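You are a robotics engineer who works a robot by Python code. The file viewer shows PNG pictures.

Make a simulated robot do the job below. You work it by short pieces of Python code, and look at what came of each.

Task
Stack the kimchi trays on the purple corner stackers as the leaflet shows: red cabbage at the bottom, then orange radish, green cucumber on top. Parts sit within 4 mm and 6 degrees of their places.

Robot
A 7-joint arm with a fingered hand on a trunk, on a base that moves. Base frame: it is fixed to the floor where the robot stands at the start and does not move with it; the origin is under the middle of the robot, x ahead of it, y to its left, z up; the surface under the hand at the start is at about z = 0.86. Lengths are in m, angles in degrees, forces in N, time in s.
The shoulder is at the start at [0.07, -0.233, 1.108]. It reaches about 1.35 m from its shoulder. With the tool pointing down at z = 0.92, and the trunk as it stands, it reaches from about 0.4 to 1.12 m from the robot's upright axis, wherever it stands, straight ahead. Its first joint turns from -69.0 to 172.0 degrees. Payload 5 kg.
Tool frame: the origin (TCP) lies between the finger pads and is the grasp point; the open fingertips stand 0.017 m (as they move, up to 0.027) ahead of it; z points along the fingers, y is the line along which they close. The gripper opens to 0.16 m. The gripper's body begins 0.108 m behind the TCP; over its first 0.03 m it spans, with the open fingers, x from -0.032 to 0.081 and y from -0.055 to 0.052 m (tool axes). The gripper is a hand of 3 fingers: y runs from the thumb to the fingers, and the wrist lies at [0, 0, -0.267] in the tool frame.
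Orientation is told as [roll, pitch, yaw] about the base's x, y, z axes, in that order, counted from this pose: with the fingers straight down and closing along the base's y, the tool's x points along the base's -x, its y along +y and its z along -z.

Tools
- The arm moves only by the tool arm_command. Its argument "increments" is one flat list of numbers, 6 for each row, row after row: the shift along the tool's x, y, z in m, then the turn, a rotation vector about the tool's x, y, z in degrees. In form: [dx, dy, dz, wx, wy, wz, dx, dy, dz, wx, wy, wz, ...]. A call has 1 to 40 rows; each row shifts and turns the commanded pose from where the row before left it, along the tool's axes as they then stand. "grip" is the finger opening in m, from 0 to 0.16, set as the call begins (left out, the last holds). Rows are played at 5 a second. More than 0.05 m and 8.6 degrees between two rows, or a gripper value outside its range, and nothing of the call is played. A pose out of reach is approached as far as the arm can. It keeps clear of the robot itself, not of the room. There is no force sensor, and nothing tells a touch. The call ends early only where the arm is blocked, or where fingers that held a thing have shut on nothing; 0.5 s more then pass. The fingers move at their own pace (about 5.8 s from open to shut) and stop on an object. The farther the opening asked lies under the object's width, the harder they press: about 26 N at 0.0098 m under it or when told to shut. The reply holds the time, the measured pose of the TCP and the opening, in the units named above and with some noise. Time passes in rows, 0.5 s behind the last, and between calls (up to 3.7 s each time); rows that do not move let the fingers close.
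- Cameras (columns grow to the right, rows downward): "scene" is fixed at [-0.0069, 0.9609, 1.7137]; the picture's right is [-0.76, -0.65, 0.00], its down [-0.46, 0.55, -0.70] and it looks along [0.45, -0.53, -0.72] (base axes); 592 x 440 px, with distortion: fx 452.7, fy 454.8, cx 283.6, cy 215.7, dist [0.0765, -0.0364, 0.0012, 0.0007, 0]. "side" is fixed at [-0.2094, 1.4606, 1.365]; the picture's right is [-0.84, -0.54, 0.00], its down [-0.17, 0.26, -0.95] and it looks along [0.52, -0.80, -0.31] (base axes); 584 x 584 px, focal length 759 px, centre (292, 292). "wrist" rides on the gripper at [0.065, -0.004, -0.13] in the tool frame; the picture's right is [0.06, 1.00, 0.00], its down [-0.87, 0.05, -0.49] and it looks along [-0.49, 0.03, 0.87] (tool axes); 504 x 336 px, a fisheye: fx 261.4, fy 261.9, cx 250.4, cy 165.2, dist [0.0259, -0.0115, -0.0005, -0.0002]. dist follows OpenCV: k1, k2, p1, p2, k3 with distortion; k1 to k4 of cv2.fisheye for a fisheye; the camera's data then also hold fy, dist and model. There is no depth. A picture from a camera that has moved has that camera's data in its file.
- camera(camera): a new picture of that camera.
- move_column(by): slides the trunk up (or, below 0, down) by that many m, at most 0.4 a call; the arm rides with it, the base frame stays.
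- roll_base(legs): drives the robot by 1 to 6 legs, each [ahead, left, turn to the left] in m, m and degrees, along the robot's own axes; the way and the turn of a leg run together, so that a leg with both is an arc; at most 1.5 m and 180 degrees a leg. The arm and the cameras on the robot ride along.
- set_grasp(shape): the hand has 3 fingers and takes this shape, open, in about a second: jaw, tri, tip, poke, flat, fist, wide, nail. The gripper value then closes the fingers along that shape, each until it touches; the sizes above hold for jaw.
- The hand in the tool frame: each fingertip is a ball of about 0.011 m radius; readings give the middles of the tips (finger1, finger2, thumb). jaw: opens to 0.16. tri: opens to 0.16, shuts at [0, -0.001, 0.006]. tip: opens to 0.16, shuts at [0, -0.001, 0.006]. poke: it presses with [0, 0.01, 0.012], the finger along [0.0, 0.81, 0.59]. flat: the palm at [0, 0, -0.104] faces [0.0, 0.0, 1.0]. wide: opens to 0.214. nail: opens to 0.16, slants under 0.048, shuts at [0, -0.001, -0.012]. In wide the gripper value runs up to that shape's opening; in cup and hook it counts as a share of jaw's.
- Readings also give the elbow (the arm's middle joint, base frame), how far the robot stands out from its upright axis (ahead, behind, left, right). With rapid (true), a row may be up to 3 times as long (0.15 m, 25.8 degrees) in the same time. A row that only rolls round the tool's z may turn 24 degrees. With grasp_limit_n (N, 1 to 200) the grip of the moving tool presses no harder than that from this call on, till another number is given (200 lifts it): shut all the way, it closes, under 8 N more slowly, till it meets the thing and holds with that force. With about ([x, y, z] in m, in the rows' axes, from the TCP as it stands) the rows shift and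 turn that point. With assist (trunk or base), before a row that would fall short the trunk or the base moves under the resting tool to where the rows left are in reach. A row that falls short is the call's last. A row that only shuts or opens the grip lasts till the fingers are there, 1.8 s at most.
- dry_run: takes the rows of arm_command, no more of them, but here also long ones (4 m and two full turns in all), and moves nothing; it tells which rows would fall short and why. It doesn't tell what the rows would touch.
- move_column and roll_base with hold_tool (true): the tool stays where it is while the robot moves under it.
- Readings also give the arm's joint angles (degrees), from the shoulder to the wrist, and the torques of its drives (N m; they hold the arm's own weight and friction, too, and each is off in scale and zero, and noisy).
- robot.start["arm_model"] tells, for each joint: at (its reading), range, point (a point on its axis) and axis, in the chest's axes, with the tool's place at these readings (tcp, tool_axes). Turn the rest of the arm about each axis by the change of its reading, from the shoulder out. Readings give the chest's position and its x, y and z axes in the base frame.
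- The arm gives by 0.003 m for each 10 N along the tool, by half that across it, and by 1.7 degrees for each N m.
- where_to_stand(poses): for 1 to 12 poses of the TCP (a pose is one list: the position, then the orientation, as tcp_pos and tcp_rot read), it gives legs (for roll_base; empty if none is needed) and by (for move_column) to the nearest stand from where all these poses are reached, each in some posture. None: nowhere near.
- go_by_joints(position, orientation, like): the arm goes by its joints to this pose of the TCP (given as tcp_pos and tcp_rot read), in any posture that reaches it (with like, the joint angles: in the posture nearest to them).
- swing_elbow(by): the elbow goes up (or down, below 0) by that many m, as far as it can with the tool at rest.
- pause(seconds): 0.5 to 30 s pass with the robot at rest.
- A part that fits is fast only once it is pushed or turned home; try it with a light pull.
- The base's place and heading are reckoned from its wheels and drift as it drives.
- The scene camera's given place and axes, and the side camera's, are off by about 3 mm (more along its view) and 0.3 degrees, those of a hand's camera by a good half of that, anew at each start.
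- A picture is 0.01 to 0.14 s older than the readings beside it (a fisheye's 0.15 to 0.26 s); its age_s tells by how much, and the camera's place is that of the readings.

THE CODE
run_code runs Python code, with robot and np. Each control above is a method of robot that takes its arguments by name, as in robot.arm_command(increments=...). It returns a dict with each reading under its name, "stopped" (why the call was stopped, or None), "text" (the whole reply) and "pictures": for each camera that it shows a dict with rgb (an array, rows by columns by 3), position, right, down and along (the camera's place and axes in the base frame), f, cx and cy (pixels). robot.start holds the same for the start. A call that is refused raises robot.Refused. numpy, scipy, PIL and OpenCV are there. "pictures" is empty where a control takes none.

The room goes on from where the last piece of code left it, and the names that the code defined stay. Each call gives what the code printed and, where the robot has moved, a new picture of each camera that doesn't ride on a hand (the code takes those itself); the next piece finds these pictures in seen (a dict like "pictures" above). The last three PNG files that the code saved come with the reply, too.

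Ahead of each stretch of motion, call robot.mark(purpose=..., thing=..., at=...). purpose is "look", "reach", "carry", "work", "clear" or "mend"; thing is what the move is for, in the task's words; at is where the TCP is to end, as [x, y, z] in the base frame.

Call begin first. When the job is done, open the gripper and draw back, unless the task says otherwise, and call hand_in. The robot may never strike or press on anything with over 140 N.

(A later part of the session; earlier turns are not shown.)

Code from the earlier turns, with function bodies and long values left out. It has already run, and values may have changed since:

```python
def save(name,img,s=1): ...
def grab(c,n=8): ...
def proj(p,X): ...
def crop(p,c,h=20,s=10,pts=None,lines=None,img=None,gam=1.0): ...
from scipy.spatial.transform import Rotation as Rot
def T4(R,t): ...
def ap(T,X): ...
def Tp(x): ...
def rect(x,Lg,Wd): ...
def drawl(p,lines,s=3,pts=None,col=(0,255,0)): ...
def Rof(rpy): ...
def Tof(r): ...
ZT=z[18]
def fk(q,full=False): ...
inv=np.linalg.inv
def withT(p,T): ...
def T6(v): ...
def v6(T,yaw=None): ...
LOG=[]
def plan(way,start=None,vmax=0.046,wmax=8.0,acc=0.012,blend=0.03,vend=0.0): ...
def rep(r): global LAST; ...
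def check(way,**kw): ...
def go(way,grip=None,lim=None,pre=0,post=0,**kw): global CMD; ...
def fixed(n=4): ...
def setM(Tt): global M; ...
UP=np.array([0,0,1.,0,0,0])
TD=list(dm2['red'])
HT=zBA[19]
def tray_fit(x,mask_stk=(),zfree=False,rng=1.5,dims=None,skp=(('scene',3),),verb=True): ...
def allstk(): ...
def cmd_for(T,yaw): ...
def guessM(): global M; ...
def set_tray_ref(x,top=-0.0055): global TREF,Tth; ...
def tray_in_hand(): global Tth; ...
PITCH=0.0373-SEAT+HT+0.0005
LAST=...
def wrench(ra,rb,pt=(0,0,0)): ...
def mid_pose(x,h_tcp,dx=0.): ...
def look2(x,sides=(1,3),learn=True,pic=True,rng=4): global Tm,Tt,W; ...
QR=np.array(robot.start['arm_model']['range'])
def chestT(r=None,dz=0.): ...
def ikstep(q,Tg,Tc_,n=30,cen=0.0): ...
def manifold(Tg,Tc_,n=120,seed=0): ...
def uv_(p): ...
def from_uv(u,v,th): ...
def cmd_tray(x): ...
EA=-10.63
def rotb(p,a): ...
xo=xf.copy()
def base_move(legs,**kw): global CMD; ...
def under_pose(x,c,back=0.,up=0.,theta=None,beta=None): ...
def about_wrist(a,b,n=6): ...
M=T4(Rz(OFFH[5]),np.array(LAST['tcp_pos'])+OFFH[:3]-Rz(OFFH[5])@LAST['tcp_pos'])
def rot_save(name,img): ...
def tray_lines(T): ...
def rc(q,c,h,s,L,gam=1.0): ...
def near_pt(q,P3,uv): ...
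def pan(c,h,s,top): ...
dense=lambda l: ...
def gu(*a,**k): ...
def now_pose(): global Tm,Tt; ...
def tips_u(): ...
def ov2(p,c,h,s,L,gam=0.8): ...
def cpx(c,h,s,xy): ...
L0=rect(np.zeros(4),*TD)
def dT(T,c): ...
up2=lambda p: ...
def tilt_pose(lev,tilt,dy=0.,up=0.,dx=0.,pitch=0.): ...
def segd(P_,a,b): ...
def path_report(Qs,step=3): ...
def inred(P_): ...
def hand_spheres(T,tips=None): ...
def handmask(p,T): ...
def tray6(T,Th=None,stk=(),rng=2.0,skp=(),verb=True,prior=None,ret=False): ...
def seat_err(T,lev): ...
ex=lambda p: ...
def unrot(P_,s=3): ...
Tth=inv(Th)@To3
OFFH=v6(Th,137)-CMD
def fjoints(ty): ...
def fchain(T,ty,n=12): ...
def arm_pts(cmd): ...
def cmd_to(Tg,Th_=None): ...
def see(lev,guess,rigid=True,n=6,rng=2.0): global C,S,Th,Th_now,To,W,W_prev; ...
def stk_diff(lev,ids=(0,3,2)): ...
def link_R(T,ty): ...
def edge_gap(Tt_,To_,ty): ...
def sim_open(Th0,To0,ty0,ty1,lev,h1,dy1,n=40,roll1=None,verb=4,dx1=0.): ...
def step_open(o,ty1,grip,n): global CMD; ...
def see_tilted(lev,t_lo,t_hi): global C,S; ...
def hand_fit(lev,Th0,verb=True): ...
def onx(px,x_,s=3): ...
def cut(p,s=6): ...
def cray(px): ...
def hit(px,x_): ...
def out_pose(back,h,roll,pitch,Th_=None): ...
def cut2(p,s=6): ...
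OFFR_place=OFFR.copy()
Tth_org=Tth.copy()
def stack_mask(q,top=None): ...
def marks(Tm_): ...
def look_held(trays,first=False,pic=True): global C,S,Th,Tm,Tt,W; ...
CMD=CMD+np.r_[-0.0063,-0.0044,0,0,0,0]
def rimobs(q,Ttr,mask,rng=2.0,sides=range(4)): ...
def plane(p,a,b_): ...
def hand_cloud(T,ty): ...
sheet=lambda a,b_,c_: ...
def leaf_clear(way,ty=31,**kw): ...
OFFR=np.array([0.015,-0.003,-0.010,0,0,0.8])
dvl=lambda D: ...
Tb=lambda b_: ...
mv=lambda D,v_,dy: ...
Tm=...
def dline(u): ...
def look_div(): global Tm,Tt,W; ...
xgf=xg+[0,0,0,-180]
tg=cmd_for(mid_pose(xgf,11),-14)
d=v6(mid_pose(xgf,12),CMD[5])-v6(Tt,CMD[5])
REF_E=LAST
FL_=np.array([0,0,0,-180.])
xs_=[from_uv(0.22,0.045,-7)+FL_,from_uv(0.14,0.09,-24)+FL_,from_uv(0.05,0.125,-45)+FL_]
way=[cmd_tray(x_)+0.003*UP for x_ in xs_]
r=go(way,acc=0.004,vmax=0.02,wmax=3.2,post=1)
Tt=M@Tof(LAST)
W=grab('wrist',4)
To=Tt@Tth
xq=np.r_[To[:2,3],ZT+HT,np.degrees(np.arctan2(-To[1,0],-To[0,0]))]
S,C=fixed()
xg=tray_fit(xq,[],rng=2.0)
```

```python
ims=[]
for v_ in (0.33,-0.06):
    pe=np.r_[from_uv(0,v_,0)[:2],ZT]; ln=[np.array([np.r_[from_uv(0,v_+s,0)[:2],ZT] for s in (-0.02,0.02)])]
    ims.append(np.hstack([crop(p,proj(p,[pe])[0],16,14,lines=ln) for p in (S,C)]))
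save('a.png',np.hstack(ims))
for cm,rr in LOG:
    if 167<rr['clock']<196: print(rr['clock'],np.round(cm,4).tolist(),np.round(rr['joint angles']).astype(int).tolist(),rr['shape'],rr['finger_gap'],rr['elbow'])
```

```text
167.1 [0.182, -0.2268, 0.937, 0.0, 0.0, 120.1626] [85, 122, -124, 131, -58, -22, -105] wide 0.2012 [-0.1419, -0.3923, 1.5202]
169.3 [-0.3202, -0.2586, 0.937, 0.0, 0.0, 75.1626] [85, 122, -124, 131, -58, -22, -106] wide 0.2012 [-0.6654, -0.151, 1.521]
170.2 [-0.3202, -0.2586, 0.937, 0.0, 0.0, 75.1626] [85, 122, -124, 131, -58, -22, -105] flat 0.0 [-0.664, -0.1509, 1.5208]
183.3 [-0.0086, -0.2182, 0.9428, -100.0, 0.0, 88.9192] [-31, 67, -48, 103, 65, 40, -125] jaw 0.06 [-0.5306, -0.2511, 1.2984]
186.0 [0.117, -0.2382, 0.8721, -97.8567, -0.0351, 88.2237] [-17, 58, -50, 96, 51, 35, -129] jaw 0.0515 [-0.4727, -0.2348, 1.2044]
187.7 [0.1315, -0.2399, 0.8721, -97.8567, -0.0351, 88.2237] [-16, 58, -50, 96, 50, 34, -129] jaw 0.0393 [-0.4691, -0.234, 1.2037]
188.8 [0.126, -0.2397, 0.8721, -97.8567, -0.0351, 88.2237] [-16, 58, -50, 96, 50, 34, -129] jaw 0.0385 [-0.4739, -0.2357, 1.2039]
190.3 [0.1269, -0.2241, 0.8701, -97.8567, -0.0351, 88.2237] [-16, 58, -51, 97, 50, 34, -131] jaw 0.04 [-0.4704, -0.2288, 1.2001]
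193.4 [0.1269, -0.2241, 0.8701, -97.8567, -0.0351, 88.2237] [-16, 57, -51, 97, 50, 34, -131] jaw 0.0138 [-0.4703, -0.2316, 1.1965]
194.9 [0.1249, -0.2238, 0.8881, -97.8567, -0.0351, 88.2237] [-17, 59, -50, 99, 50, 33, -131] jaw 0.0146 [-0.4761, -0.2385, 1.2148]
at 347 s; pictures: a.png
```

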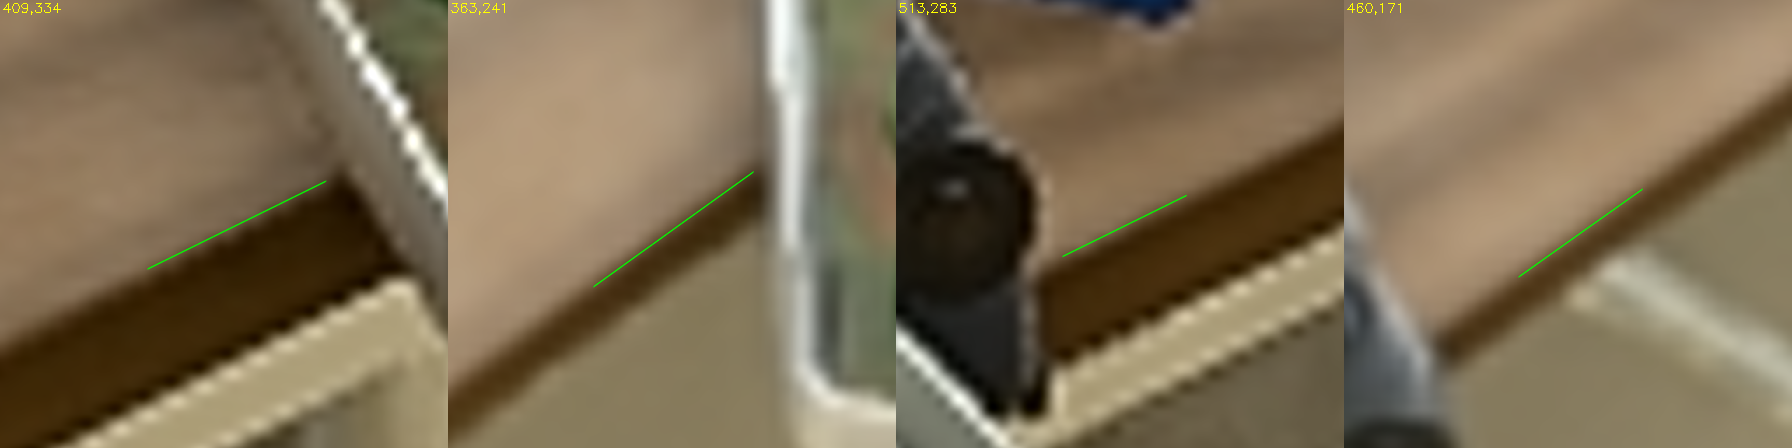

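```python
Tt=Tp(xg+FL_)@inv(Tth); setM(Tt)
xp=from_uv(0.0125,0.13,-48.8)
r=go([cmd_tray(xp+FL_)],acc=0.003,vmax=0.01,wmax=2,post=1)
guessM(); Tt=M@Tof(LAST); W=grab('wrist',4); tray_in_hand()
S,C=fixed(); xg=tray_fit(xp,[],rng=2.0); print(uv_(xg),xg[3]-EA)
T_=tray6(Tp(xg),None,skp=[('scene',3)]); print('corner heights',np.round((ap(T_,L0)[:4,2]-ZT)*1e3,1))
save('a.png',drawl(C,[rect(xg,*TD)],4)[400:1250,1200:2368])
```

```text
map - tcp reading [ 14.59  -5.14 -10.36  -0.11   0.09   0.79]
8 rows t 348.5 stop None tcp [  0.2296   0.0933   0.8711   0.1      0.2    -60.6   ] err mm/deg [ 1.01  2.57  0.1   0.1   0.2  -0.14] gap 0.1879
  q [80.1, 33.5, -116.9, 115.0, -63.2, -20.8, 114.5] tq [45.29, 2.7, 16.17, 7.76, -0.37, 0.67, -0.16] elbow [0.0549, -0.2473, 1.4193] trunk [-0.911, 0.029]
  tips [[0.0153, 0.1056, -0.0033], [-0.0146, 0.1049, -0.0033], [-0.0002, -0.1039, -0.0028]]
tray slip in hand mm/deg [-0.15 -0.4  -0.99 -0.12  0.34  0.01] med px 0.19
tray change mm/deg [ 0.27  0.87  0.   -0.26] [('si', 0, 8, 0.14), ('si', 1, 15, -0.04), ('si', 2, 15, 0.1), ('si', 3, 10, 0.07), ('sc', 0, 8, 0.13), ('sc', 1, 12, 0.16), ('sc', 2, 13, 0.01)]
[0.0126 0.1309] -49.057007947471924
change [-0.4  -0.02  0.05  0.09  0.1  -0.06] [('si', 0, 7, 0.02), ('si', 1, 15, -0.08), ('si', 2, 15, -0.03), ('si', 3, 10, 0.05), ('sc', 0, 7, 0.01), ('sc', 1, 13, 0.16), ('sc', 2, 13, 0.01)]
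corner heights [19.3 19.  19.8 20.1]
at 349 s; pictures: scene, side, a.png
```

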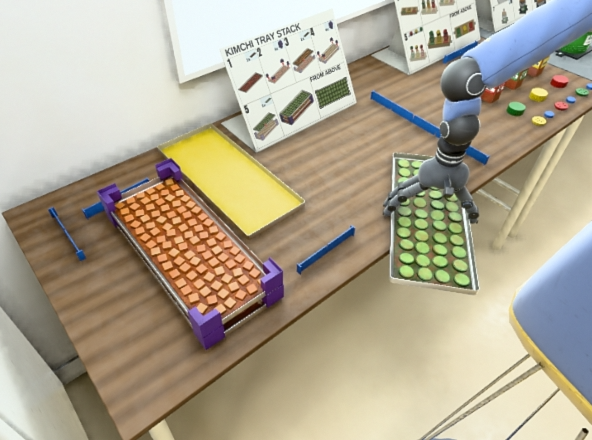

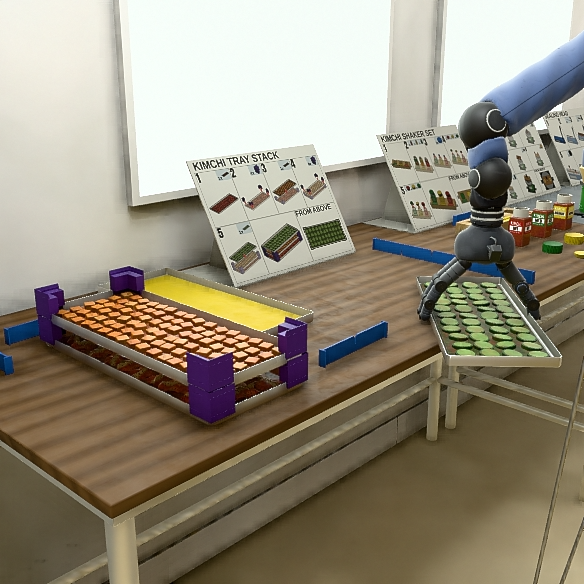

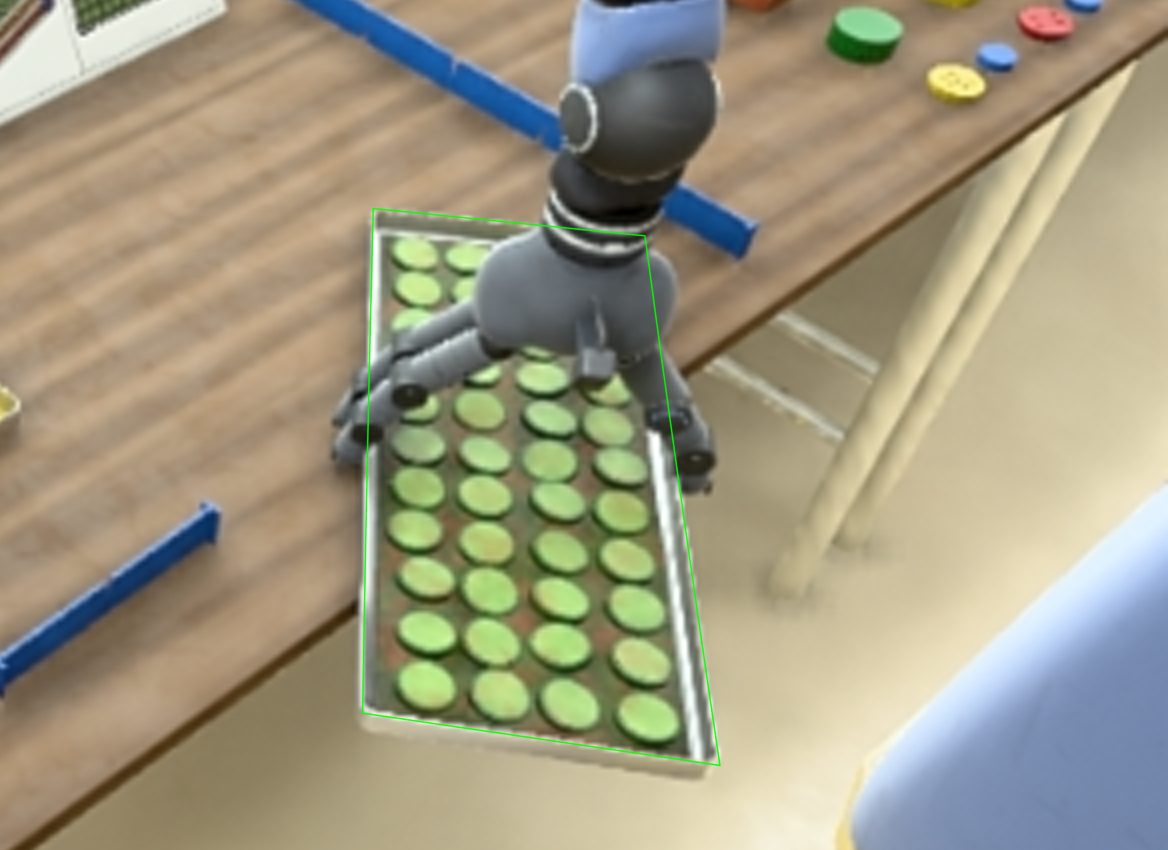

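```python
S,C=fixed(4); W=grab('wrist',2)
save('a.png',up2(S)); save('b.png',up2(C)); save('c.png',up2(W))
print(CMD,xg,TD,HT,ZT,PITCH,EA,OFFR,OFFH,OFFR_place); print(np.round(Tth_org,4)); print(LAST['text'])
```

```text
[  0.2286   0.0907   0.871    0.       0.     -60.4603] [  0.2428   0.0876   0.8682 -59.687 ] [np.float64(0.46178342640618414), np.float64(0.19171063811125377)] 0.019485110891864766 0.8486732749045491 0.04878511089186477 -10.63 [ 0.015 -0.003 -0.01   0.     0.     0.8  ] [ 0.0106  0.011  -0.0082  1.1113  0.0865  1.496 ] [ 0.0134  0.0074 -0.0103  0.62   -0.45    1.55  ]
[[ 0.8474 -0.5298  0.034   0.0096]
 [ 0.1769  0.2214 -0.959   0.0033]
 [ 0.5006  0.8187  0.2813  0.0392]
 [ 0.      0.      0.      1.    ]]
clock: 348.5
tcp_pos: [0.2296, 0.0933, 0.8711]
tcp_rot: [0.1, 0.2, -60.6]
finger_gap: 0.1879
shape: wide
fingertips: [[0.0153, 0.1056, -0.0033], [-0.0146, 0.1049, -0.0033], [-0.0002, -0.1039, -0.0028]]
joint angles: [80.1, 33.5, -116.9, 115.0, -63.2, -20.8, 114.5]
joint torques: [45.29, 2.7, 16.17, 7.76, -0.37, 0.67, -0.16]
elbow: [0.0549, -0.2473, 1.4193]
joints allow a turn about the tool's z of: [60.0, -290.0]
trunk travel left (down, up): [-0.911, 0.029]
robot x, y, heading: [-0.2289, 0.449, -24.6]
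stands out: [0.668, 0.28, 0.28, 0.613]
chest position: [-0.2243, 0.44, 1.5203]
chest axes: [[0.91, -0.4145, -0.0049], [0.4145, 0.91, 0.0036], [0.003, -0.0053, 1.0]]
at 349 s; pictures: a.png, b.png, c.png
```

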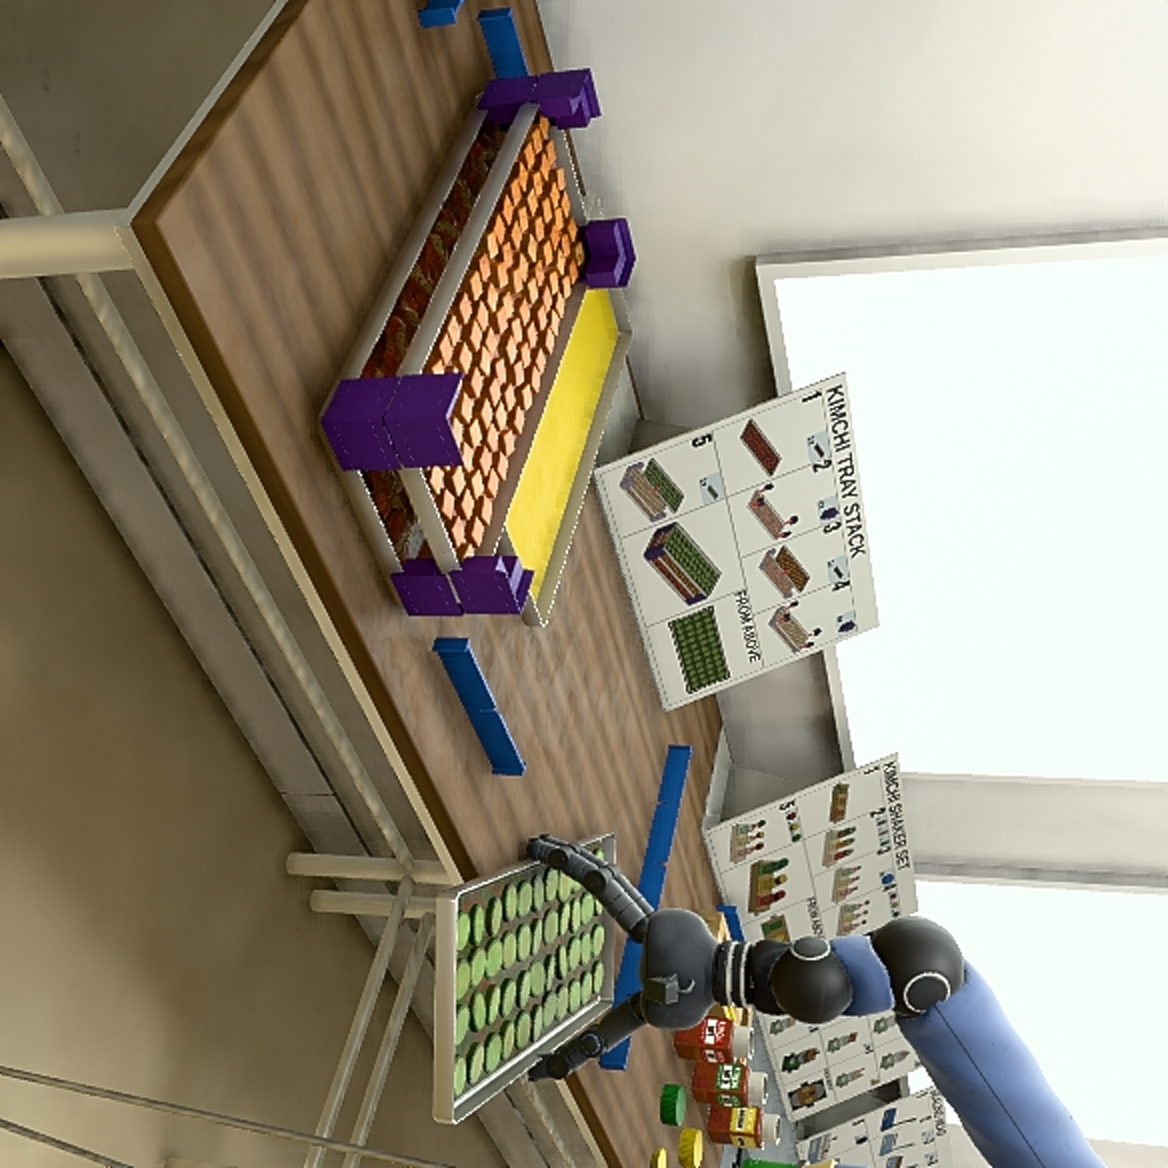

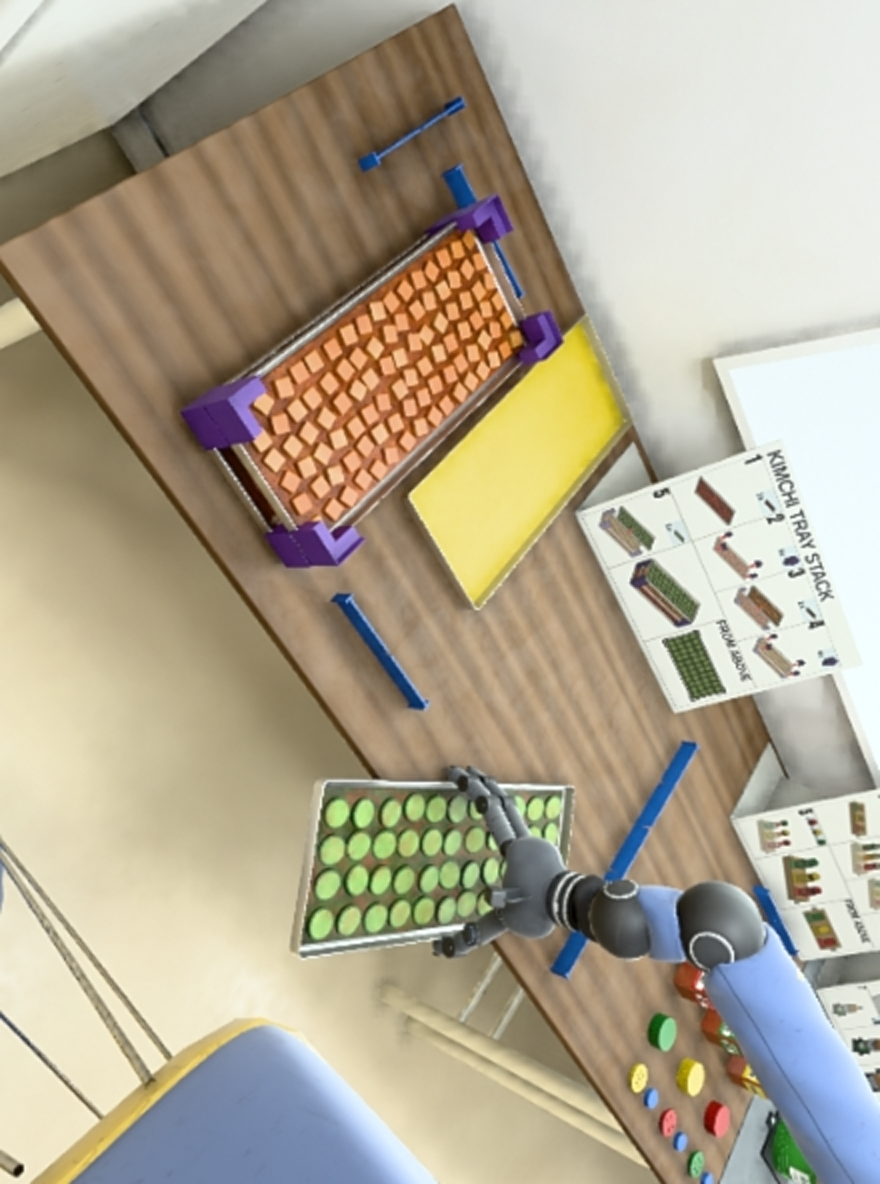

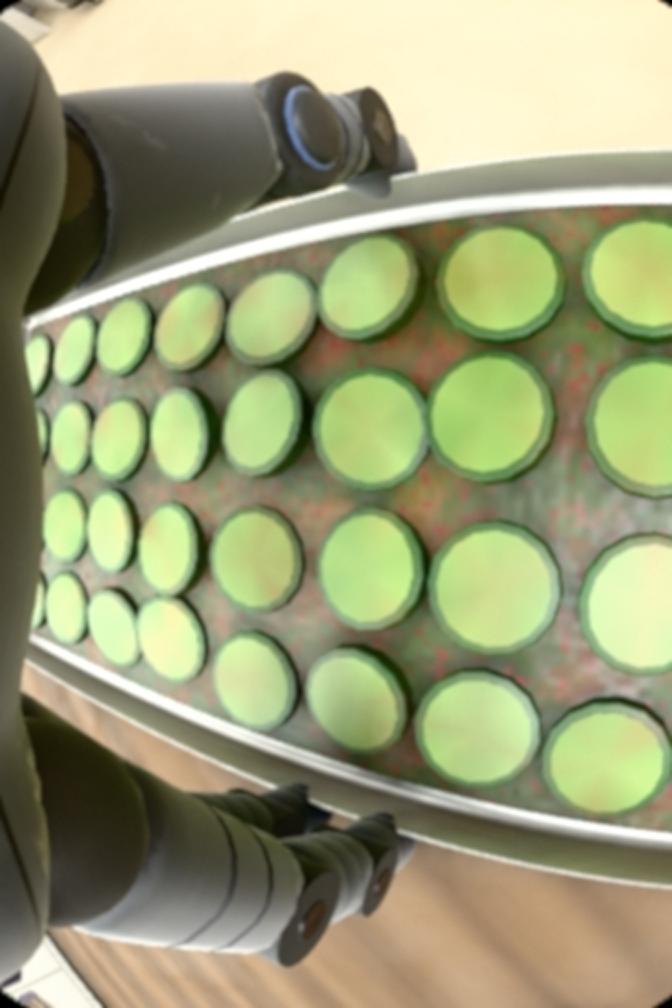

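```python
print(len(LOG))
for i,(c,r) in enumerate(LOG):
    if abs(c[3])>60 or (i+1<len(LOG) and abs(LOG[i+1][0][3])>60):
        print(i,r['clock'],np.round(c,4).tolist(),r['shape'],r['finger_gap'],np.round(r['joint angles']).astype(int).tolist(),r['robot x, y, heading'],[round(t[1]*1e3) for t in r['fingertips']])
print(xo,uv_(xo),xg,uv_(xg))
```

```text
167
93 170.2 [-0.3202, -0.2586, 0.937, 0.0, 0.0, 75.1626] flat 0.0 [85, 122, -124, 131, -58, -22, -105] [-0.1111, 0.3591, -31.9] [28, 30, 24]
94 183.3 [-0.0086, -0.2182, 0.9428, -100.0, 0.0, 88.9192] jaw 0.06 [-31, 67, -48, 103, 65, 40, -125] [-0.1111, 0.3591, -31.9] [40, 40, -41]
95 186.0 [0.117, -0.2382, 0.8721, -97.8567, -0.0351, 88.2237] jaw 0.0515 [-17, 58, -50, 96, 51, 35, -129] [-0.1111, 0.3591, -31.9] [37, 36, -38]
96 187.7 [0.1315, -0.2399, 0.8721, -97.8567, -0.0351, 88.2237] jaw 0.0393 [-16, 58, -50, 96, 50, 34, -129] [-0.1111, 0.3591, -31.9] [28, 31, -32]
97 188.8 [0.126, -0.2397, 0.8721, -97.8567, -0.0351, 88.2237] jaw 0.0385 [-16, 58, -50, 96, 50, 34, -129] [-0.111, 0.3591, -31.9] [29, 31, -32]
98 190.3 [0.1269, -0.2241, 0.8701, -97.8567, -0.0351, 88.2237] jaw 0.04 [-16, 58, -51, 97, 50, 34, -131] [-0.1111, 0.3591, -31.9] [34, 31, -32]
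99 193.4 [0.1269, -0.2241, 0.8701, -97.8567, -0.0351, 88.2237] jaw 0.0138 [-16, 57, -51, 97, 50, 34, -131] [-0.1111, 0.3591, -31.9] [20, 20, -12]
100 194.9 [0.1249, -0.2238, 0.8881, -97.8567, -0.0351, 88.2237] jaw 0.0146 [-17, 59, -50, 99, 50, 33, -131] [-0.1111, 0.3591, -31.9] [22, 22, -11]
101 197.0 [0.1249, -0.2238, 0.9041, -100.8567, -0.0351, 88.2237] jaw 0.0137 [-17, 58, -50, 99, 52, 35, -130] [-0.1111, 0.3591, -31.9] [22, 20, -12]
102 199.1 [0.1249, -0.2238, 0.9161, -103.3567, 1.9649, 88.2237] jaw 0.0137 [-17, 58, -49, 99, 54, 37, -131] [-0.1111, 0.3591, -31.9] [22, 20, -12]
103 207.7 [0.5738, 0.5753, 1.0026, -94.9935, 9.3525, 137.2991] jaw 0.0143 [26, 3, -83, 90, 4, 3, -164] [-0.1111, 0.3591, -31.9] [22, 22, -12]
104 210.7 [0.5737, 0.5543, 0.9663, -92.8468, 10.7182, 137.4147] jaw 0.0147 [28, 5, -87, 88, 7, 5, -162] [-0.1111, 0.3591, -31.9] [22, 22, -11]
105 212.0 [0.5736, 0.5529, 0.9629, -92.1236, 11.4337, 137.0692] jaw 0.0148 [28, 5, -87, 88, 7, 4, -163] [-0.1111, 0.3591, -31.9] [22, 22, -11]
106 213.3 [0.5747, 0.5525, 0.9579, -92.1672, 11.4416, 136.9609] jaw 0.0148 [28, 5, -87, 87, 8, 4, -163] [-0.1111, 0.3591, -31.9] [22, 22, -11]
107 214.9 [0.5739, 0.5525, 0.9522, -92.1449, 11.3342, 137.0836] jaw 0.0148 [28, 5, -87, 87, 7, 4, -162] [-0.1111, 0.3591, -31.9] [22, 22, -11]
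108 217.0 [0.5726, 0.55, 0.9536, -91.5873, 7.2228, 137.1317] jaw 0.0519 [28, 5, -86, 88, 6, 3, -159] [-0.111, 0.3591, -31.9] [41, 39, -35]
109 219.6 [0.5709, 0.5486, 0.961, -91.7881, 3.9715, 136.1984] jaw 0.0702 [27, 5, -85, 89, 6, 3, -157] [-0.1111, 0.3591, -31.9] [49, 49, -43]
110 222.3 [0.564, 0.5414, 0.9643, -91.7794, 0.7693, 136.2253] jaw 0.1204 [26, 6, -85, 90, 6, 4, -155] [-0.1111, 0.3591, -31.9] [73, 71, -67]
111 227.5 [0.5446, 0.5211, 0.9683, -91.7794, 0.7693, 136.2253] jaw 0.1329 [26, 9, -84, 94, 6, 2, -154] [-0.1111, 0.3591, -31.9] [79, 76, -76]
112 231.5 [0.4789, 0.4525, 0.9693, -91.7794, 0.7693, 136.2253] jaw 0.1288 [24, 18, -85, 102, 6, 2, -155] [-0.1111, 0.3591, -31.9] [74, 74, -76]
[  0.1817  -0.2388   0.8682 -59.3808] [ 0.0128 -0.2011] [  0.2428   0.0876   0.8682 -59.687 ] [0.0126 0.1309]
at 349 s; pictures: none, as the robot has not moved
```

```python
print(QR)
OFFH=np.array([0.0146,-0.0051,-0.0104,0,0,0.8])
vg=v6(under_pose(xg,0.031),88.)-OFFH; vp=v6(under_pose(xg,0.031,back=0.135),88.)-OFFH
print(vg,vp)
b=np.array(LAST['robot x, y, heading'])
for v in (CMD,vp,vg):
    o=manifold(T6(v),chestT(),40)
    for x in sorted([x for x in o if x[0]>3],key=lambda x:x[1][0])[::3]: print('  m%.0f'%x[0],np.round(x[1]),np.round(x[2],3))
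    print()
```

```text
[[ -66.  170.]
 [ -23.  147.]
 [-147.  147.]
 [   2.  144.]
 [ -84.   84.]
 [-115.  115.]
 [-172.  172.]]
[  0.1885   0.0939   0.8685 -98.       0.      87.513 ] [  0.0535   0.0979   0.8685 -98.       0.      87.513 ]
  m5 [ 64.  38. -94. 113. -79. -27. 110.] [-0.009 -0.255  1.31 ]
  m14 [  73.   36. -107.  114.  -70.  -23.  112.] [ 0.025 -0.258  1.37 ]

  m6 [ -41.   29.  -21.  108.   17.   36. -166.] [-0.639  0.09   1.119]
  m20 [ -24.   45.  -54.  106.   52.   30. -152.] [-0.555 -0.073  1.128]
  m18 [ -12.   49.  -73.  104.   66.   25. -148.] [-0.491 -0.128  1.127]

  m8 [ -26.   29.  -30.  104.   21.   26. -164.] [-0.536  0.051  1.054]
  m21 [  -9.   41.  -61.  102.   51.   20. -151.] [-0.451 -0.091  1.079]
  m18 [   4.   44.  -82.  101.   66.   14. -146.] [-0.377 -0.145  1.094]
at 349 s; pictures: none, as the robot has not moved
```

```python
def swing_path(a,b_,n=14,zl=0.0,tw_pow=1.0,sw_pow=1.0):
    out=[]; zb=Rof(b_[3:])[:,2]; za=Rof(a[3:])[:,2]; ax_=np.cross(za,zb); ang=np.arctan2(np.linalg.norm(ax_),za@zb); ax_/=np.linalg.norm(ax_)
    Rs=Rot.from_rotvec(ax_*ang).as_matrix(); tw=Rot.from_matrix(Rof(a[3:]).T@Rs.T@Rof(b_[3:])).as_rotvec()
    y=a[5]
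    for t in np.linspace(0,1,n+1)[1:]:
        R=Rot.from_rotvec(ax_*ang*t**sw_pow).as_matrix()@Rof(a[3:])@Rot.from_rotvec(tw*t**tw_pow).as_matrix()
        sx=min(1,t/0.8); sx=1-(1-sx)**1.5; sz=max(0,(t-0.5)/0.5)**1.5
        p=np.r_[a[:2]+(b_[:2]-a[:2])*sx,a[2]+(b_[2]-a[2])*sz+zl*np.sin(np.pi*t)]
        v=v6(T4(R,p),y); y=v[5]; out.append(v)
    return out
def box_gap(P_,r_,x):
    X=ap(inv(Tp(x)),P_)+[0,0,HT/2]; d=np.maximum(np.abs(X)-[TD[0]/2+0.002,TD[1]/2+0.002,HT/2],0); return (np.linalg.norm(d,axis=1)*1e3-r_).min()
def table_gap(P_,r_):
    u=np.array([uv_(p)[0] for p in P_]); return (np.hypot(np.maximum(-u,0),np.maximum(P_[:,2]-ZT,0))*1e3-r_).min()
vu=CMD+[0,0,0.065,0,0,0]
way=swing_path(vu,vp)
rows,Qs=plan(way,start=vu); print(len(rows))
qq=ikstep(np.array(LAST['joint angles']),T6(vu),chestT(),20)[0]
for k,v in enumerate(Qs):
    qq,e=ikstep(qq,T6(v),chestT(),8,cen=0.5); ps=ap(chestT(),fk(qq,True)[1]); P_,r_=hand_cloud(T6(v+OFFH),max(40,91-k*2.7))
    print(k,np.round(v,3),np.round(qq),'el',np.round(ps[3],2),'wr ax %.2f'%np.linalg.norm(ps[5][:2]-b[:2]),'tray %.0f table %.0f'%(box_gap(P_,r_,xg),table_gap(P_,r_)))
print(check([vu]+way))
```

```text
33
0 [  0.229   0.091   0.936   0.      0.    -60.46 ] [  85.   35. -115.  119.  -67.  -17.  118.] el [ 0.05 -0.26  1.46] wr ax 0.58 tray 36 table 60
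1 [  0.226   0.091   0.936   0.587  -0.538 -59.284] [  85.   35. -116.  120.  -67.  -18.  117.] el [ 0.05 -0.26  1.46] wr ax 0.58 tray 36 table 61
2 [  0.22    0.091   0.936   2.011  -1.843 -56.427] [  85.   36. -116.  122.  -66.  -21.  115.] el [ 0.05 -0.27  1.46] wr ax 0.56 tray 33 table 63
3 [  0.21    0.092   0.936   4.234  -3.962 -51.89 ] [  85.   37. -117.  125.  -64.  -25.  110.] el [ 0.03 -0.27  1.46] wr ax 0.54 tray 30 table 66
4 [  0.196   0.092   0.936   6.621  -7.548 -45.753] [  84.   39. -119.  128.  -61.  -32.  104.] el [ 0.02 -0.28  1.46] wr ax 0.52 tray 28 table 68
5 [  0.182   0.093   0.936   8.462 -11.752 -39.481] [  83.   41. -120.  131.  -58.  -39.   95.] el [-0.01 -0.29  1.45] wr ax 0.49 tray 27 table 69
6 [  0.17    0.093   0.936   9.276 -16.44  -33.331] [  81.   44. -121.  134.  -55.  -46.   86.] el [-0.03 -0.3   1.44] wr ax 0.47 tray 28 table 74
7 [  0.157   0.094   0.936   9.181 -21.234 -27.223] [  79.   47. -121.  136.  -49.  -52.   73.] el [-0.06 -0.31  1.42] wr ax 0.45 tray 30 table 78
8 [  0.146   0.094   0.936   8.227 -26.015 -21.165] [  75.   51. -121.  138.  -39.  -58.   55.] el [-0.11 -0.33  1.4 ] wr ax 0.43 tray 33 table 81
9 [  0.136   0.095   0.936   6.146 -30.396 -15.095] [  70.   56. -121.  139.  -23.  -62.   31.] el [-0.16 -0.33  1.38] wr ax 0.42 tray 36 table 86
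10 [  0.126   0.095   0.936   3.55  -34.508  -9.029] [  61.   61. -120.  140.    2.  -63.   -1.] el [-0.22 -0.33  1.36] wr ax 0.40 tray 37 table 90
11 [  0.119   0.095   0.936  -0.026 -37.792  -2.959] [  53.   62. -119.  140.   24.  -62.  -28.] el [-0.26 -0.33  1.33] wr ax 0.39 tray 33 table 95
12 [  0.111   0.096   0.936  -3.84  -40.837   3.096] [  47.   62. -118.  140.   39.  -58.  -47.] el [-0.28 -0.32  1.31] wr ax 0.38 tray 30 table 100
13 [  0.105   0.096   0.936  -8.236 -43.013   9.119] [  42.   62. -117.  140.   48.  -55.  -60.] el [-0.29 -0.31  1.29] wr ax 0.38 tray 27 table 105
14 [  0.099   0.096   0.936 -12.896 -44.751  15.099] [  39.   62. -117.  140.   54.  -51.  -70.] el [-0.3  -0.3   1.28] wr ax 0.37 tray 24 table 110
15 [  0.094   0.096   0.936 -17.624 -46.32   21.069] [  36.   62. -116.  139.   58.  -46.  -77.] el [-0.31 -0.3   1.27] wr ax 0.36 tray 22 table 114
16 [  0.089   0.096   0.935 -22.688 -46.933  26.936] [  34.   62. -116.  139.   61.  -43.  -83.] el [-0.32 -0.29  1.26] wr ax 0.36 tray 20 table 118
17 [  0.085   0.097   0.934 -27.808 -47.365  32.775] [  32.   62. -116.  138.   63.  -39.  -88.] el [-0.33 -0.29  1.26] wr ax 0.36 tray 21 table 122
18 [  0.081   0.097   0.932 -32.948 -47.693  38.602] [  30.   62. -116.  137.   65.  -35.  -92.] el [-0.34 -0.29  1.25] wr ax 0.35 tray 22 table 126
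19 [  0.077   0.097   0.93  -38.227 -47.104  44.278] [  28.   61. -115.  136.   67.  -32.  -97.] el [-0.34 -0.28  1.25] wr ax 0.35 tray 23 table 129
20 [  0.073   0.097   0.928 -43.535 -46.257  49.9  ] [  27.   61. -115.  135.   68.  -29. -101.] el [-0.35 -0.28  1.24] wr ax 0.35 tray 24 table 132
21 [  0.07    0.097   0.926 -48.848 -45.32   55.501] [  25.   61. -115.  133.   69.  -25. -104.] el [-0.35 -0.28  1.24] wr ax 0.35 tray 26 table 135
22 [  0.066   0.097   0.923 -54.173 -43.375  60.816] [  23.   61. -114.  132.   71.  -21. -108.] el [-0.36 -0.27  1.23] wr ax 0.34 tray 24 table 138
23 [  0.062   0.098   0.92  -59.485 -41.077  66.012] [  22.   60. -114.  130.   72.  -18. -112.] el [-0.36 -0.27  1.23] wr ax 0.34 tray 22 table 141
24 [  0.059   0.098   0.916 -64.77  -38.368  71.018] [  20.   60. -114.  128.   73.  -14. -115.] el [-0.37 -0.26  1.22] wr ax 0.34 tray 21 table 144
25 [  0.057   0.098   0.911 -69.911 -34.549  75.429] [  19.   59. -113.  126.   75.  -10. -119.] el [-0.37 -0.25  1.21] wr ax 0.34 tray 20 table 146
26 [  0.054   0.098   0.906 -74.995 -30.401  79.593] [  17.   58. -112.  123.   76.   -6. -123.] el [-0.37 -0.25  1.2 ] wr ax 0.34 tray 21 table 148
27 [  0.054   0.098   0.9   -79.817 -25.213  82.797] [  16.   56. -111.  120.   78.   -2. -127.] el [-0.37 -0.24  1.19] wr ax 0.34 tray 22 table 149
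28 [  0.054   0.098   0.894 -84.515 -19.621  85.439] [  14.   55. -110.  116.   80.    3. -131.] el [-0.37 -0.23  1.17] wr ax 0.34 tray 23 table 147
29 [  0.054   0.098   0.886 -88.968 -13.438  86.991] [  12.   53. -108.  112.   82.    7. -135.] el [-0.38 -0.21  1.16] wr ax 0.34 tray 24 table 144
30 [  0.054   0.098   0.879 -92.964  -7.615  87.626] [  11.   51. -107.  108.   83.   11. -139.] el [-0.38 -0.2   1.14] wr ax 0.34 tray 27 table 140
31 [  0.054   0.098   0.873 -95.763  -3.385  87.573] [   9.   50. -105.  105.   84.   13. -141.] el [-0.38 -0.19  1.13] wr ax 0.34 tray 30 table 138
32 [  0.054   0.098   0.87  -97.441  -0.846  87.528] [   8.   49. -103.  103.   85.   15. -143.] el [-0.38 -0.18  1.13] wr ax 0.34 tray 33 table 136
33 [  0.054   0.098   0.869 -98.      0.     87.513] [   7.   49. -102.  102.   84.   16. -143.] el [-0.39 -0.18  1.12] wr ax 0.34 tray 33 table 136
every row is in reach
at 349 s; pictures: scene, side
```

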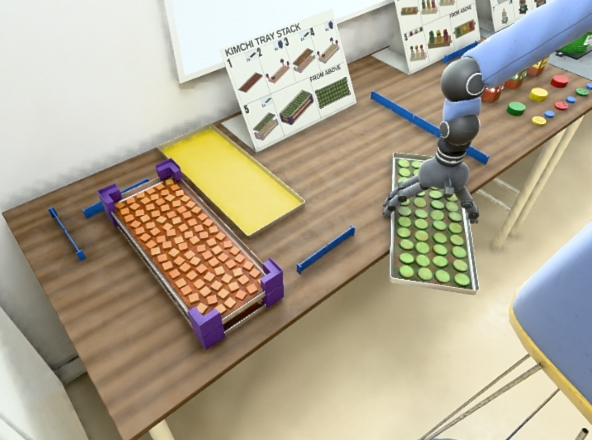

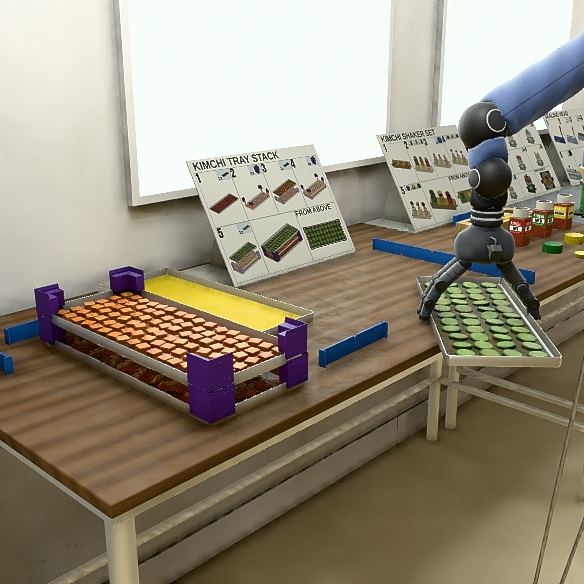

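```python
def sim_way(way,start,verb=3,cen=1.5):
    rows,Qs=plan(way,start=start); print(len(rows),'rows')
    qq=ikstep(np.array(LAST['joint angles']),T6(start),chestT(),20)[0]; mx=0
    for k,v in enumerate(Qs):
        qp=qq; qq,e=ikstep(qq,T6(v),chestT(),8,cen=cen); ps=ap(chestT(),fk(qq,True)[1]); P_,r_=hand_cloud(T6(v+OFFH),max(40,91-k*2.7)); mx=max(mx,np.abs(qq-qp).max())
        if k%verb==0 or k==len(Qs)-1: print(k,np.round(v,3),np.round(qq),'el',np.round(ps[3],2),'wr ax %.2f'%np.linalg.norm(ps[5][:2]-b[:2]),'tray %.0f table %.0f'%(box_gap(P_,r_,xg),table_gap(P_,r_)))
    print('max joint step',round(mx,1))
vu=CMD+[0,0,0.07,0,0,0]
for bl,twp,swp in ((0.07,1.0,1.0),(0.07,1.2,0.85)):
    way=swing_path(vu,vp,tw_pow=twp,sw_pow=swp); 
    way=[w+np.array([0,-bl,0,0,0,0])*np.sin(np.pi*t) for w,t in zip(way,np.linspace(0,1,len(way)+1)[1:])]
    sim_way(way,vu); print(check([vu]+way))
```

```text
33 rows
0 [  0.229   0.091   0.941   0.      0.    -60.46 ] [  86.   35. -115.  120.  -67.  -17.  118.] el [ 0.05 -0.26  1.47] wr ax 0.58 tray 41 table 65
3 [  0.21    0.079   0.941   4.234  -3.962 -51.89 ] [  86.   38. -118.  125.  -63.  -25.  109.] el [ 0.02 -0.28  1.47] wr ax 0.55 tray 36 table 71
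6 [  0.17    0.054   0.941   9.276 -16.44  -33.331] [  82.   50. -121.  133.  -51.  -43.   78.] el [-0.08 -0.33  1.45] wr ax 0.50 tray 42 table 73
9 [  0.136   0.036   0.941   6.146 -30.396 -15.095] [  70.   64. -119.  137.  -21.  -55.   24.] el [-0.23 -0.35  1.41] wr ax 0.47 tray 45 table 81
12 [  0.111   0.028   0.941  -3.84  -40.837   3.096] [  54.   71. -118.  138.   21.  -51.  -32.] el [-0.33 -0.34  1.38] wr ax 0.44 tray 37 table 95
15 [  0.094   0.026   0.941 -17.624 -46.32   21.069] [  43.   71. -116.  137.   42.  -42.  -62.] el [-0.36 -0.33  1.35] wr ax 0.43 tray 44 table 108
18 [  0.081   0.029   0.937 -32.948 -47.693  38.602] [  35.   71. -114.  135.   53.  -32.  -80.] el [-0.37 -0.31  1.33] wr ax 0.42 tray 52 table 119
21 [  0.07    0.034   0.93  -48.848 -45.32   55.501] [  27.   69. -112.  132.   60.  -23.  -94.] el [-0.38 -0.3   1.3 ] wr ax 0.41 tray 50 table 128
24 [  0.059   0.044   0.92  -64.77  -38.368  71.018] [  20.   66. -109.  127.   67.  -12. -109.] el [-0.39 -0.28  1.27] wr ax 0.40 tray 47 table 137
27 [  0.054   0.062   0.903 -79.817 -25.213  82.797] [  12.   60. -105.  119.   73.   -0. -124.] el [-0.4  -0.25  1.21] wr ax 0.37 tray 40 table 144
30 [  0.054   0.087   0.879 -92.964  -7.615  87.626] [   5.   53.  -97.  108.   78.   13. -139.] el [-0.41 -0.19  1.15] wr ax 0.35 tray 32 table 138
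33 [  0.054   0.098   0.869 -98.      0.     87.513] [  -1.   49.  -89.  103.   77.   20. -145.] el [-0.43 -0.16  1.13] wr ax 0.34 tray 33 table 136
max joint step 21.9
every row is in reach
35 rows
0 [  0.229   0.091   0.941   0.      0.    -60.46 ] [  86.   35. -115.  120.  -67.  -17.  118.] el [ 0.05 -0.26  1.47] wr ax 0.58 tray 41 table 65
3 [  0.208   0.078   0.941   7.095  -5.688 -55.314] [  85.   40. -118.  126.  -61.  -29.  111.] el [ 0.01 -0.29  1.47] wr ax 0.54 tray 32 table 74
6 [  0.164   0.05    0.941  15.511 -21.182 -40.462] [  77.   55. -119.  135.  -40.  -51.   70.] el [-0.14 -0.34  1.42] wr ax 0.48 tray 42 table 75
9 [  0.129   0.033   0.941  13.157 -37.44  -23.834] [  58.   69. -118.  138.   13.  -53.   -3.] el [-0.3  -0.34  1.38] wr ax 0.45 tray 50 table 84
12 [  0.106   0.027   0.941   2.556 -48.549  -6.14 ] [  45.   70. -117.  137.   40.  -43.  -41.] el [-0.34 -0.33  1.35] wr ax 0.43 tray 40 table 98
15 [  0.092   0.027   0.94  -11.725 -54.22   11.669] [  37.   70. -115.  135.   51.  -34.  -60.] el [-0.37 -0.32  1.33] wr ax 0.42 tray 42 table 110
18 [  0.081   0.028   0.937 -27.301 -56.161  29.246] [  31.   70. -113.  133.   57.  -26.  -73.] el [-0.38 -0.31  1.32] wr ax 0.42 tray 48 table 119
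21 [  0.072   0.033   0.932 -43.334 -54.489  46.418] [  25.   68. -110.  131.   62.  -20.  -84.] el [-0.39 -0.3   1.3 ] wr ax 0.41 tray 52 table 126
24 [  0.063   0.039   0.924 -59.287 -49.378  62.865] [  19.   66. -108.  128.   66.  -12.  -96.] el [-0.4  -0.28  1.27] wr ax 0.40 tray 48 table 134
27 [  0.055   0.051   0.912 -74.474 -38.97   77.306] [  13.   63. -104.  122.   70.   -3. -110.] el [-0.41 -0.26  1.23] wr ax 0.39 tray 42 table 142
30 [  0.054   0.071   0.894 -87.287 -21.612  86.24 ] [   7.   57.  -99.  114.   75.    8. -127.] el [-0.42 -0.22  1.18] wr ax 0.37 tray 34 table 141
33 [  0.054   0.093   0.873 -96.253  -3.705  87.646] [   1.   51.  -92.  105.   77.   18. -142.] el [-0.43 -0.17  1.13] wr ax 0.34 tray 32 table 136
35 [  0.054   0.098   0.869 -98.      0.     87.513] [  -3.   49.  -87.  103.   75.   21. -145.] el [-0.44 -0.16  1.13] wr ax 0.34 tray 33 table 136
max joint step 26.1
every row is in reach
at 349 s; pictures: scene, side
```

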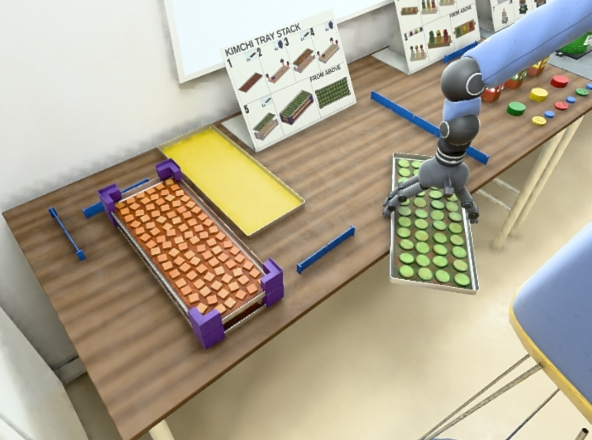

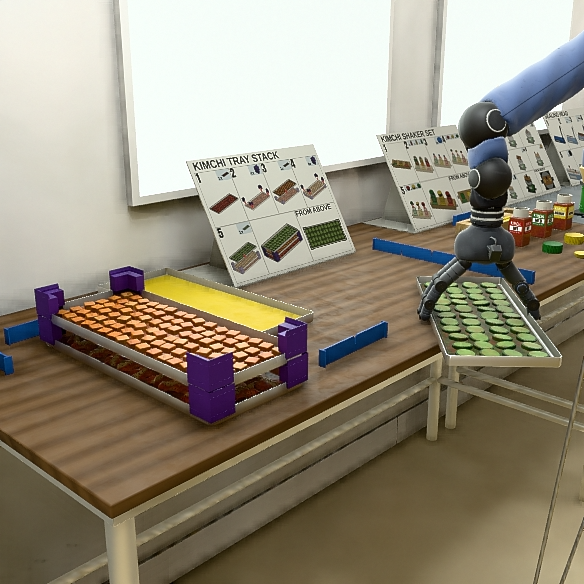

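```python
robot.mark(purpose='clear',thing='green cucumber tray',at=vu[:3].tolist())
r=go([vu],grip=0.208,pre=4,acc=0.008)
S,C=fixed(4); xg=tray_fit(xg,[],rng=2.5); print(xg,uv_(xg)*1e3,xg[3]-EA)
save('a.png',drawl(C,[rect(xg,*TD)],3)[300:1100,900:1700])
```

```text
10 rows t 351.8 stop None tcp [  0.23     0.0931   0.9407   0.1      0.3    -60.6   ] err mm/deg [ 1.41  2.37 -0.3   0.1   0.3  -0.14] gap 0.2066
  q [85.4, 34.6, -114.8, 120.2, -67.6, -16.8, 119.1] tq [46.14, 0.87, 15.81, 4.54, -0.17, 0.12, -0.28] elbow [0.0519, -0.259, 1.4652] trunk [-0.911, 0.029]
  tips [[0.0146, 0.1148, -0.0101], [-0.015, 0.1151, -0.0102], [-0.0002, -0.1161, -0.0116]]
tray change mm/deg [0.02 0.01 0.   0.03] [('si', 0, 12, 0.04), ('si', 1, 15, -0.09), ('si', 2, 15, 0.1), ('si', 3, 13, 0.09), ('sc', 0, 3, 0.09), ('sc', 1, 21, 0.17), ('sc', 2, 13, 0.01)]
[  0.2428   0.0876   0.8682 -59.6521] [ 12.6202 130.9179] -49.02213588782901
at 352 s; pictures: scene, side, a.png
```

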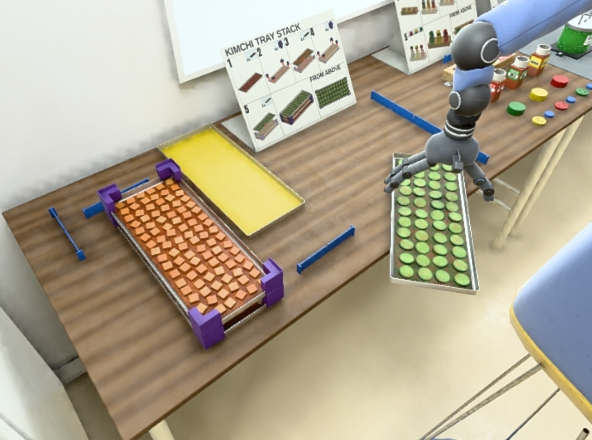

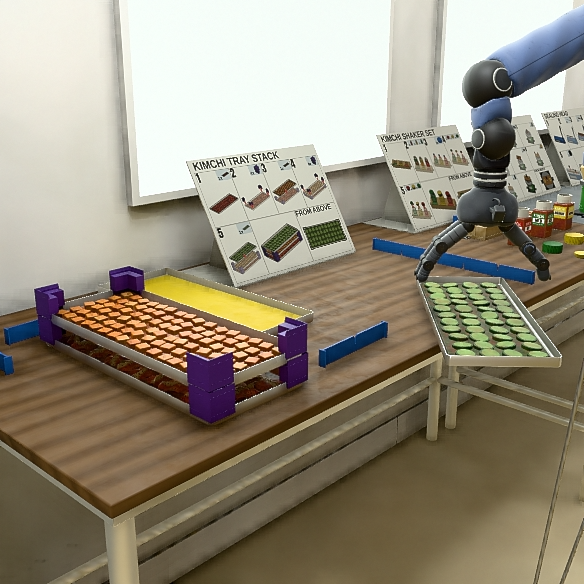

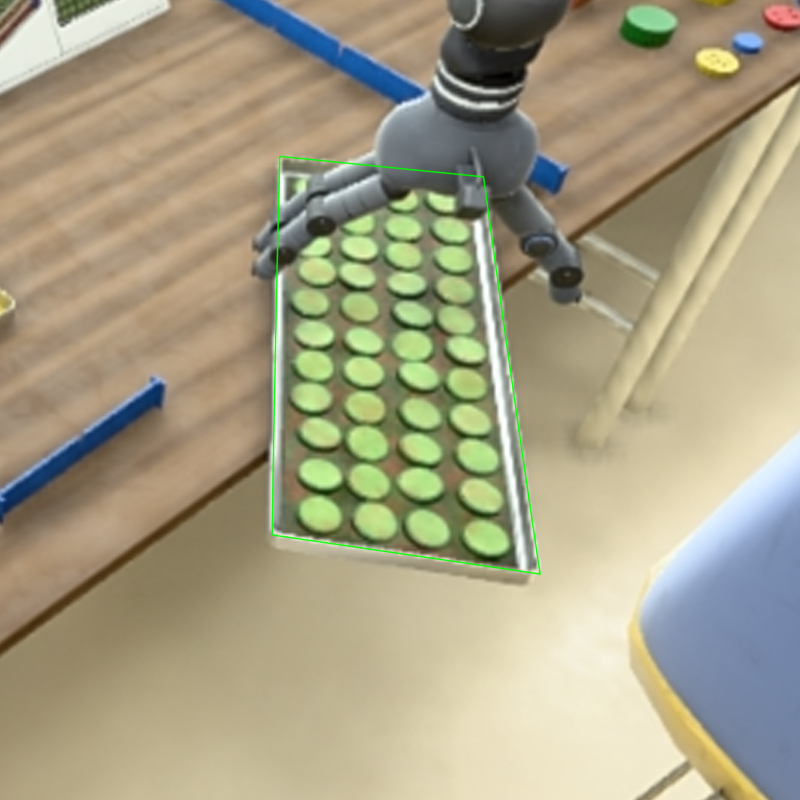

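```python
vg=v6(under_pose(xg,0.031),88.)-OFFH; vp=v6(under_pose(xg,0.031,back=0.135),88.)-OFFH
robot.mark(purpose='reach',thing='green cucumber tray',at=vg[:3].tolist())
r=robot.set_grasp(shape='jaw'); rep(r)
way=swing_path(CMD.copy(),vp)
way=[w+np.array([0,-0.06,0,0,0,0])*np.sin(np.pi*t) for w,t in zip(way,np.linspace(0,1,len(way)+1)[1:])]
r=go(way,grip=0.055,post=1)
S,C=fixed(6); W=grab('wrist',4); xg=tray_fit(xg,[],rng=2.5)
OFFR=OFFH.copy(); now_pose()
save('a.png',drawl(withT(W,Tm),[rect(xg,*TD),rect(xg-[0,0,HT,0],*TD)],3))
tp=ap(Tt,np.array(LAST['fingertips']))
save('b.png',np.hstack([crop(p,proj(p,[tp.mean(0)])[0],50,7,pts=tp,gam=0.7) for p in (S,C)]))
```

```text
t 352.7 stop None tcp [  0.23     0.0932   0.9407  -0.       0.3    -60.6   ] err mm/deg [ 1.41  2.47 -0.3  -0.    0.3  -0.14] gap 0.1594
  q [85.4, 34.6, -114.8, 120.1, -67.6, -16.8, 119.1] tq [46.17, -0.11, 14.87, 5.23, -0.12, 0.09, -0.39] elbow [0.0519, -0.259, 1.4652] trunk [-0.911, 0.029]
  tips [[0.0145, 0.0909, 0.0055], [-0.0146, 0.0913, 0.0056], [-0.0003, -0.0928, 0.0055]]
34 rows t 360.5 stop None tcp [  0.052    0.1003   0.8688 -97.9     -0.2     87.5   ] err mm/deg [-1.56  2.53  0.26  0.1  -0.2  -0.05] gap 0.0555
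  q [-5.4, 49.1, -83.0, 104.1, 72.5, 21.7, -146.5] tq [2.29, 23.4, 2.55, 13.69, 1.78, 1.45, -0.3] elbow [-0.4579, -0.1445, 1.1242] trunk [-0.911, 0.029]
  tips [[0.0154, 0.0373, 0.0059], [-0.0145, 0.0374, 0.0056], [0.0007, -0.0394, 0.0052]]
tray change mm/deg [-0.13  0.23 -0.   -0.01] [('si', 0, 12, 0.28), ('si', 1, 15, -0.09), ('si', 2, 14, 0.18), ('si', 3, 13, 0.09), ('sc', 0, 9, 0.25), ('sc', 1, 21, 0.24), ('sc', 2, 13, 0.05)]
at 360 s; pictures: scene, side, a.png, b.png
```

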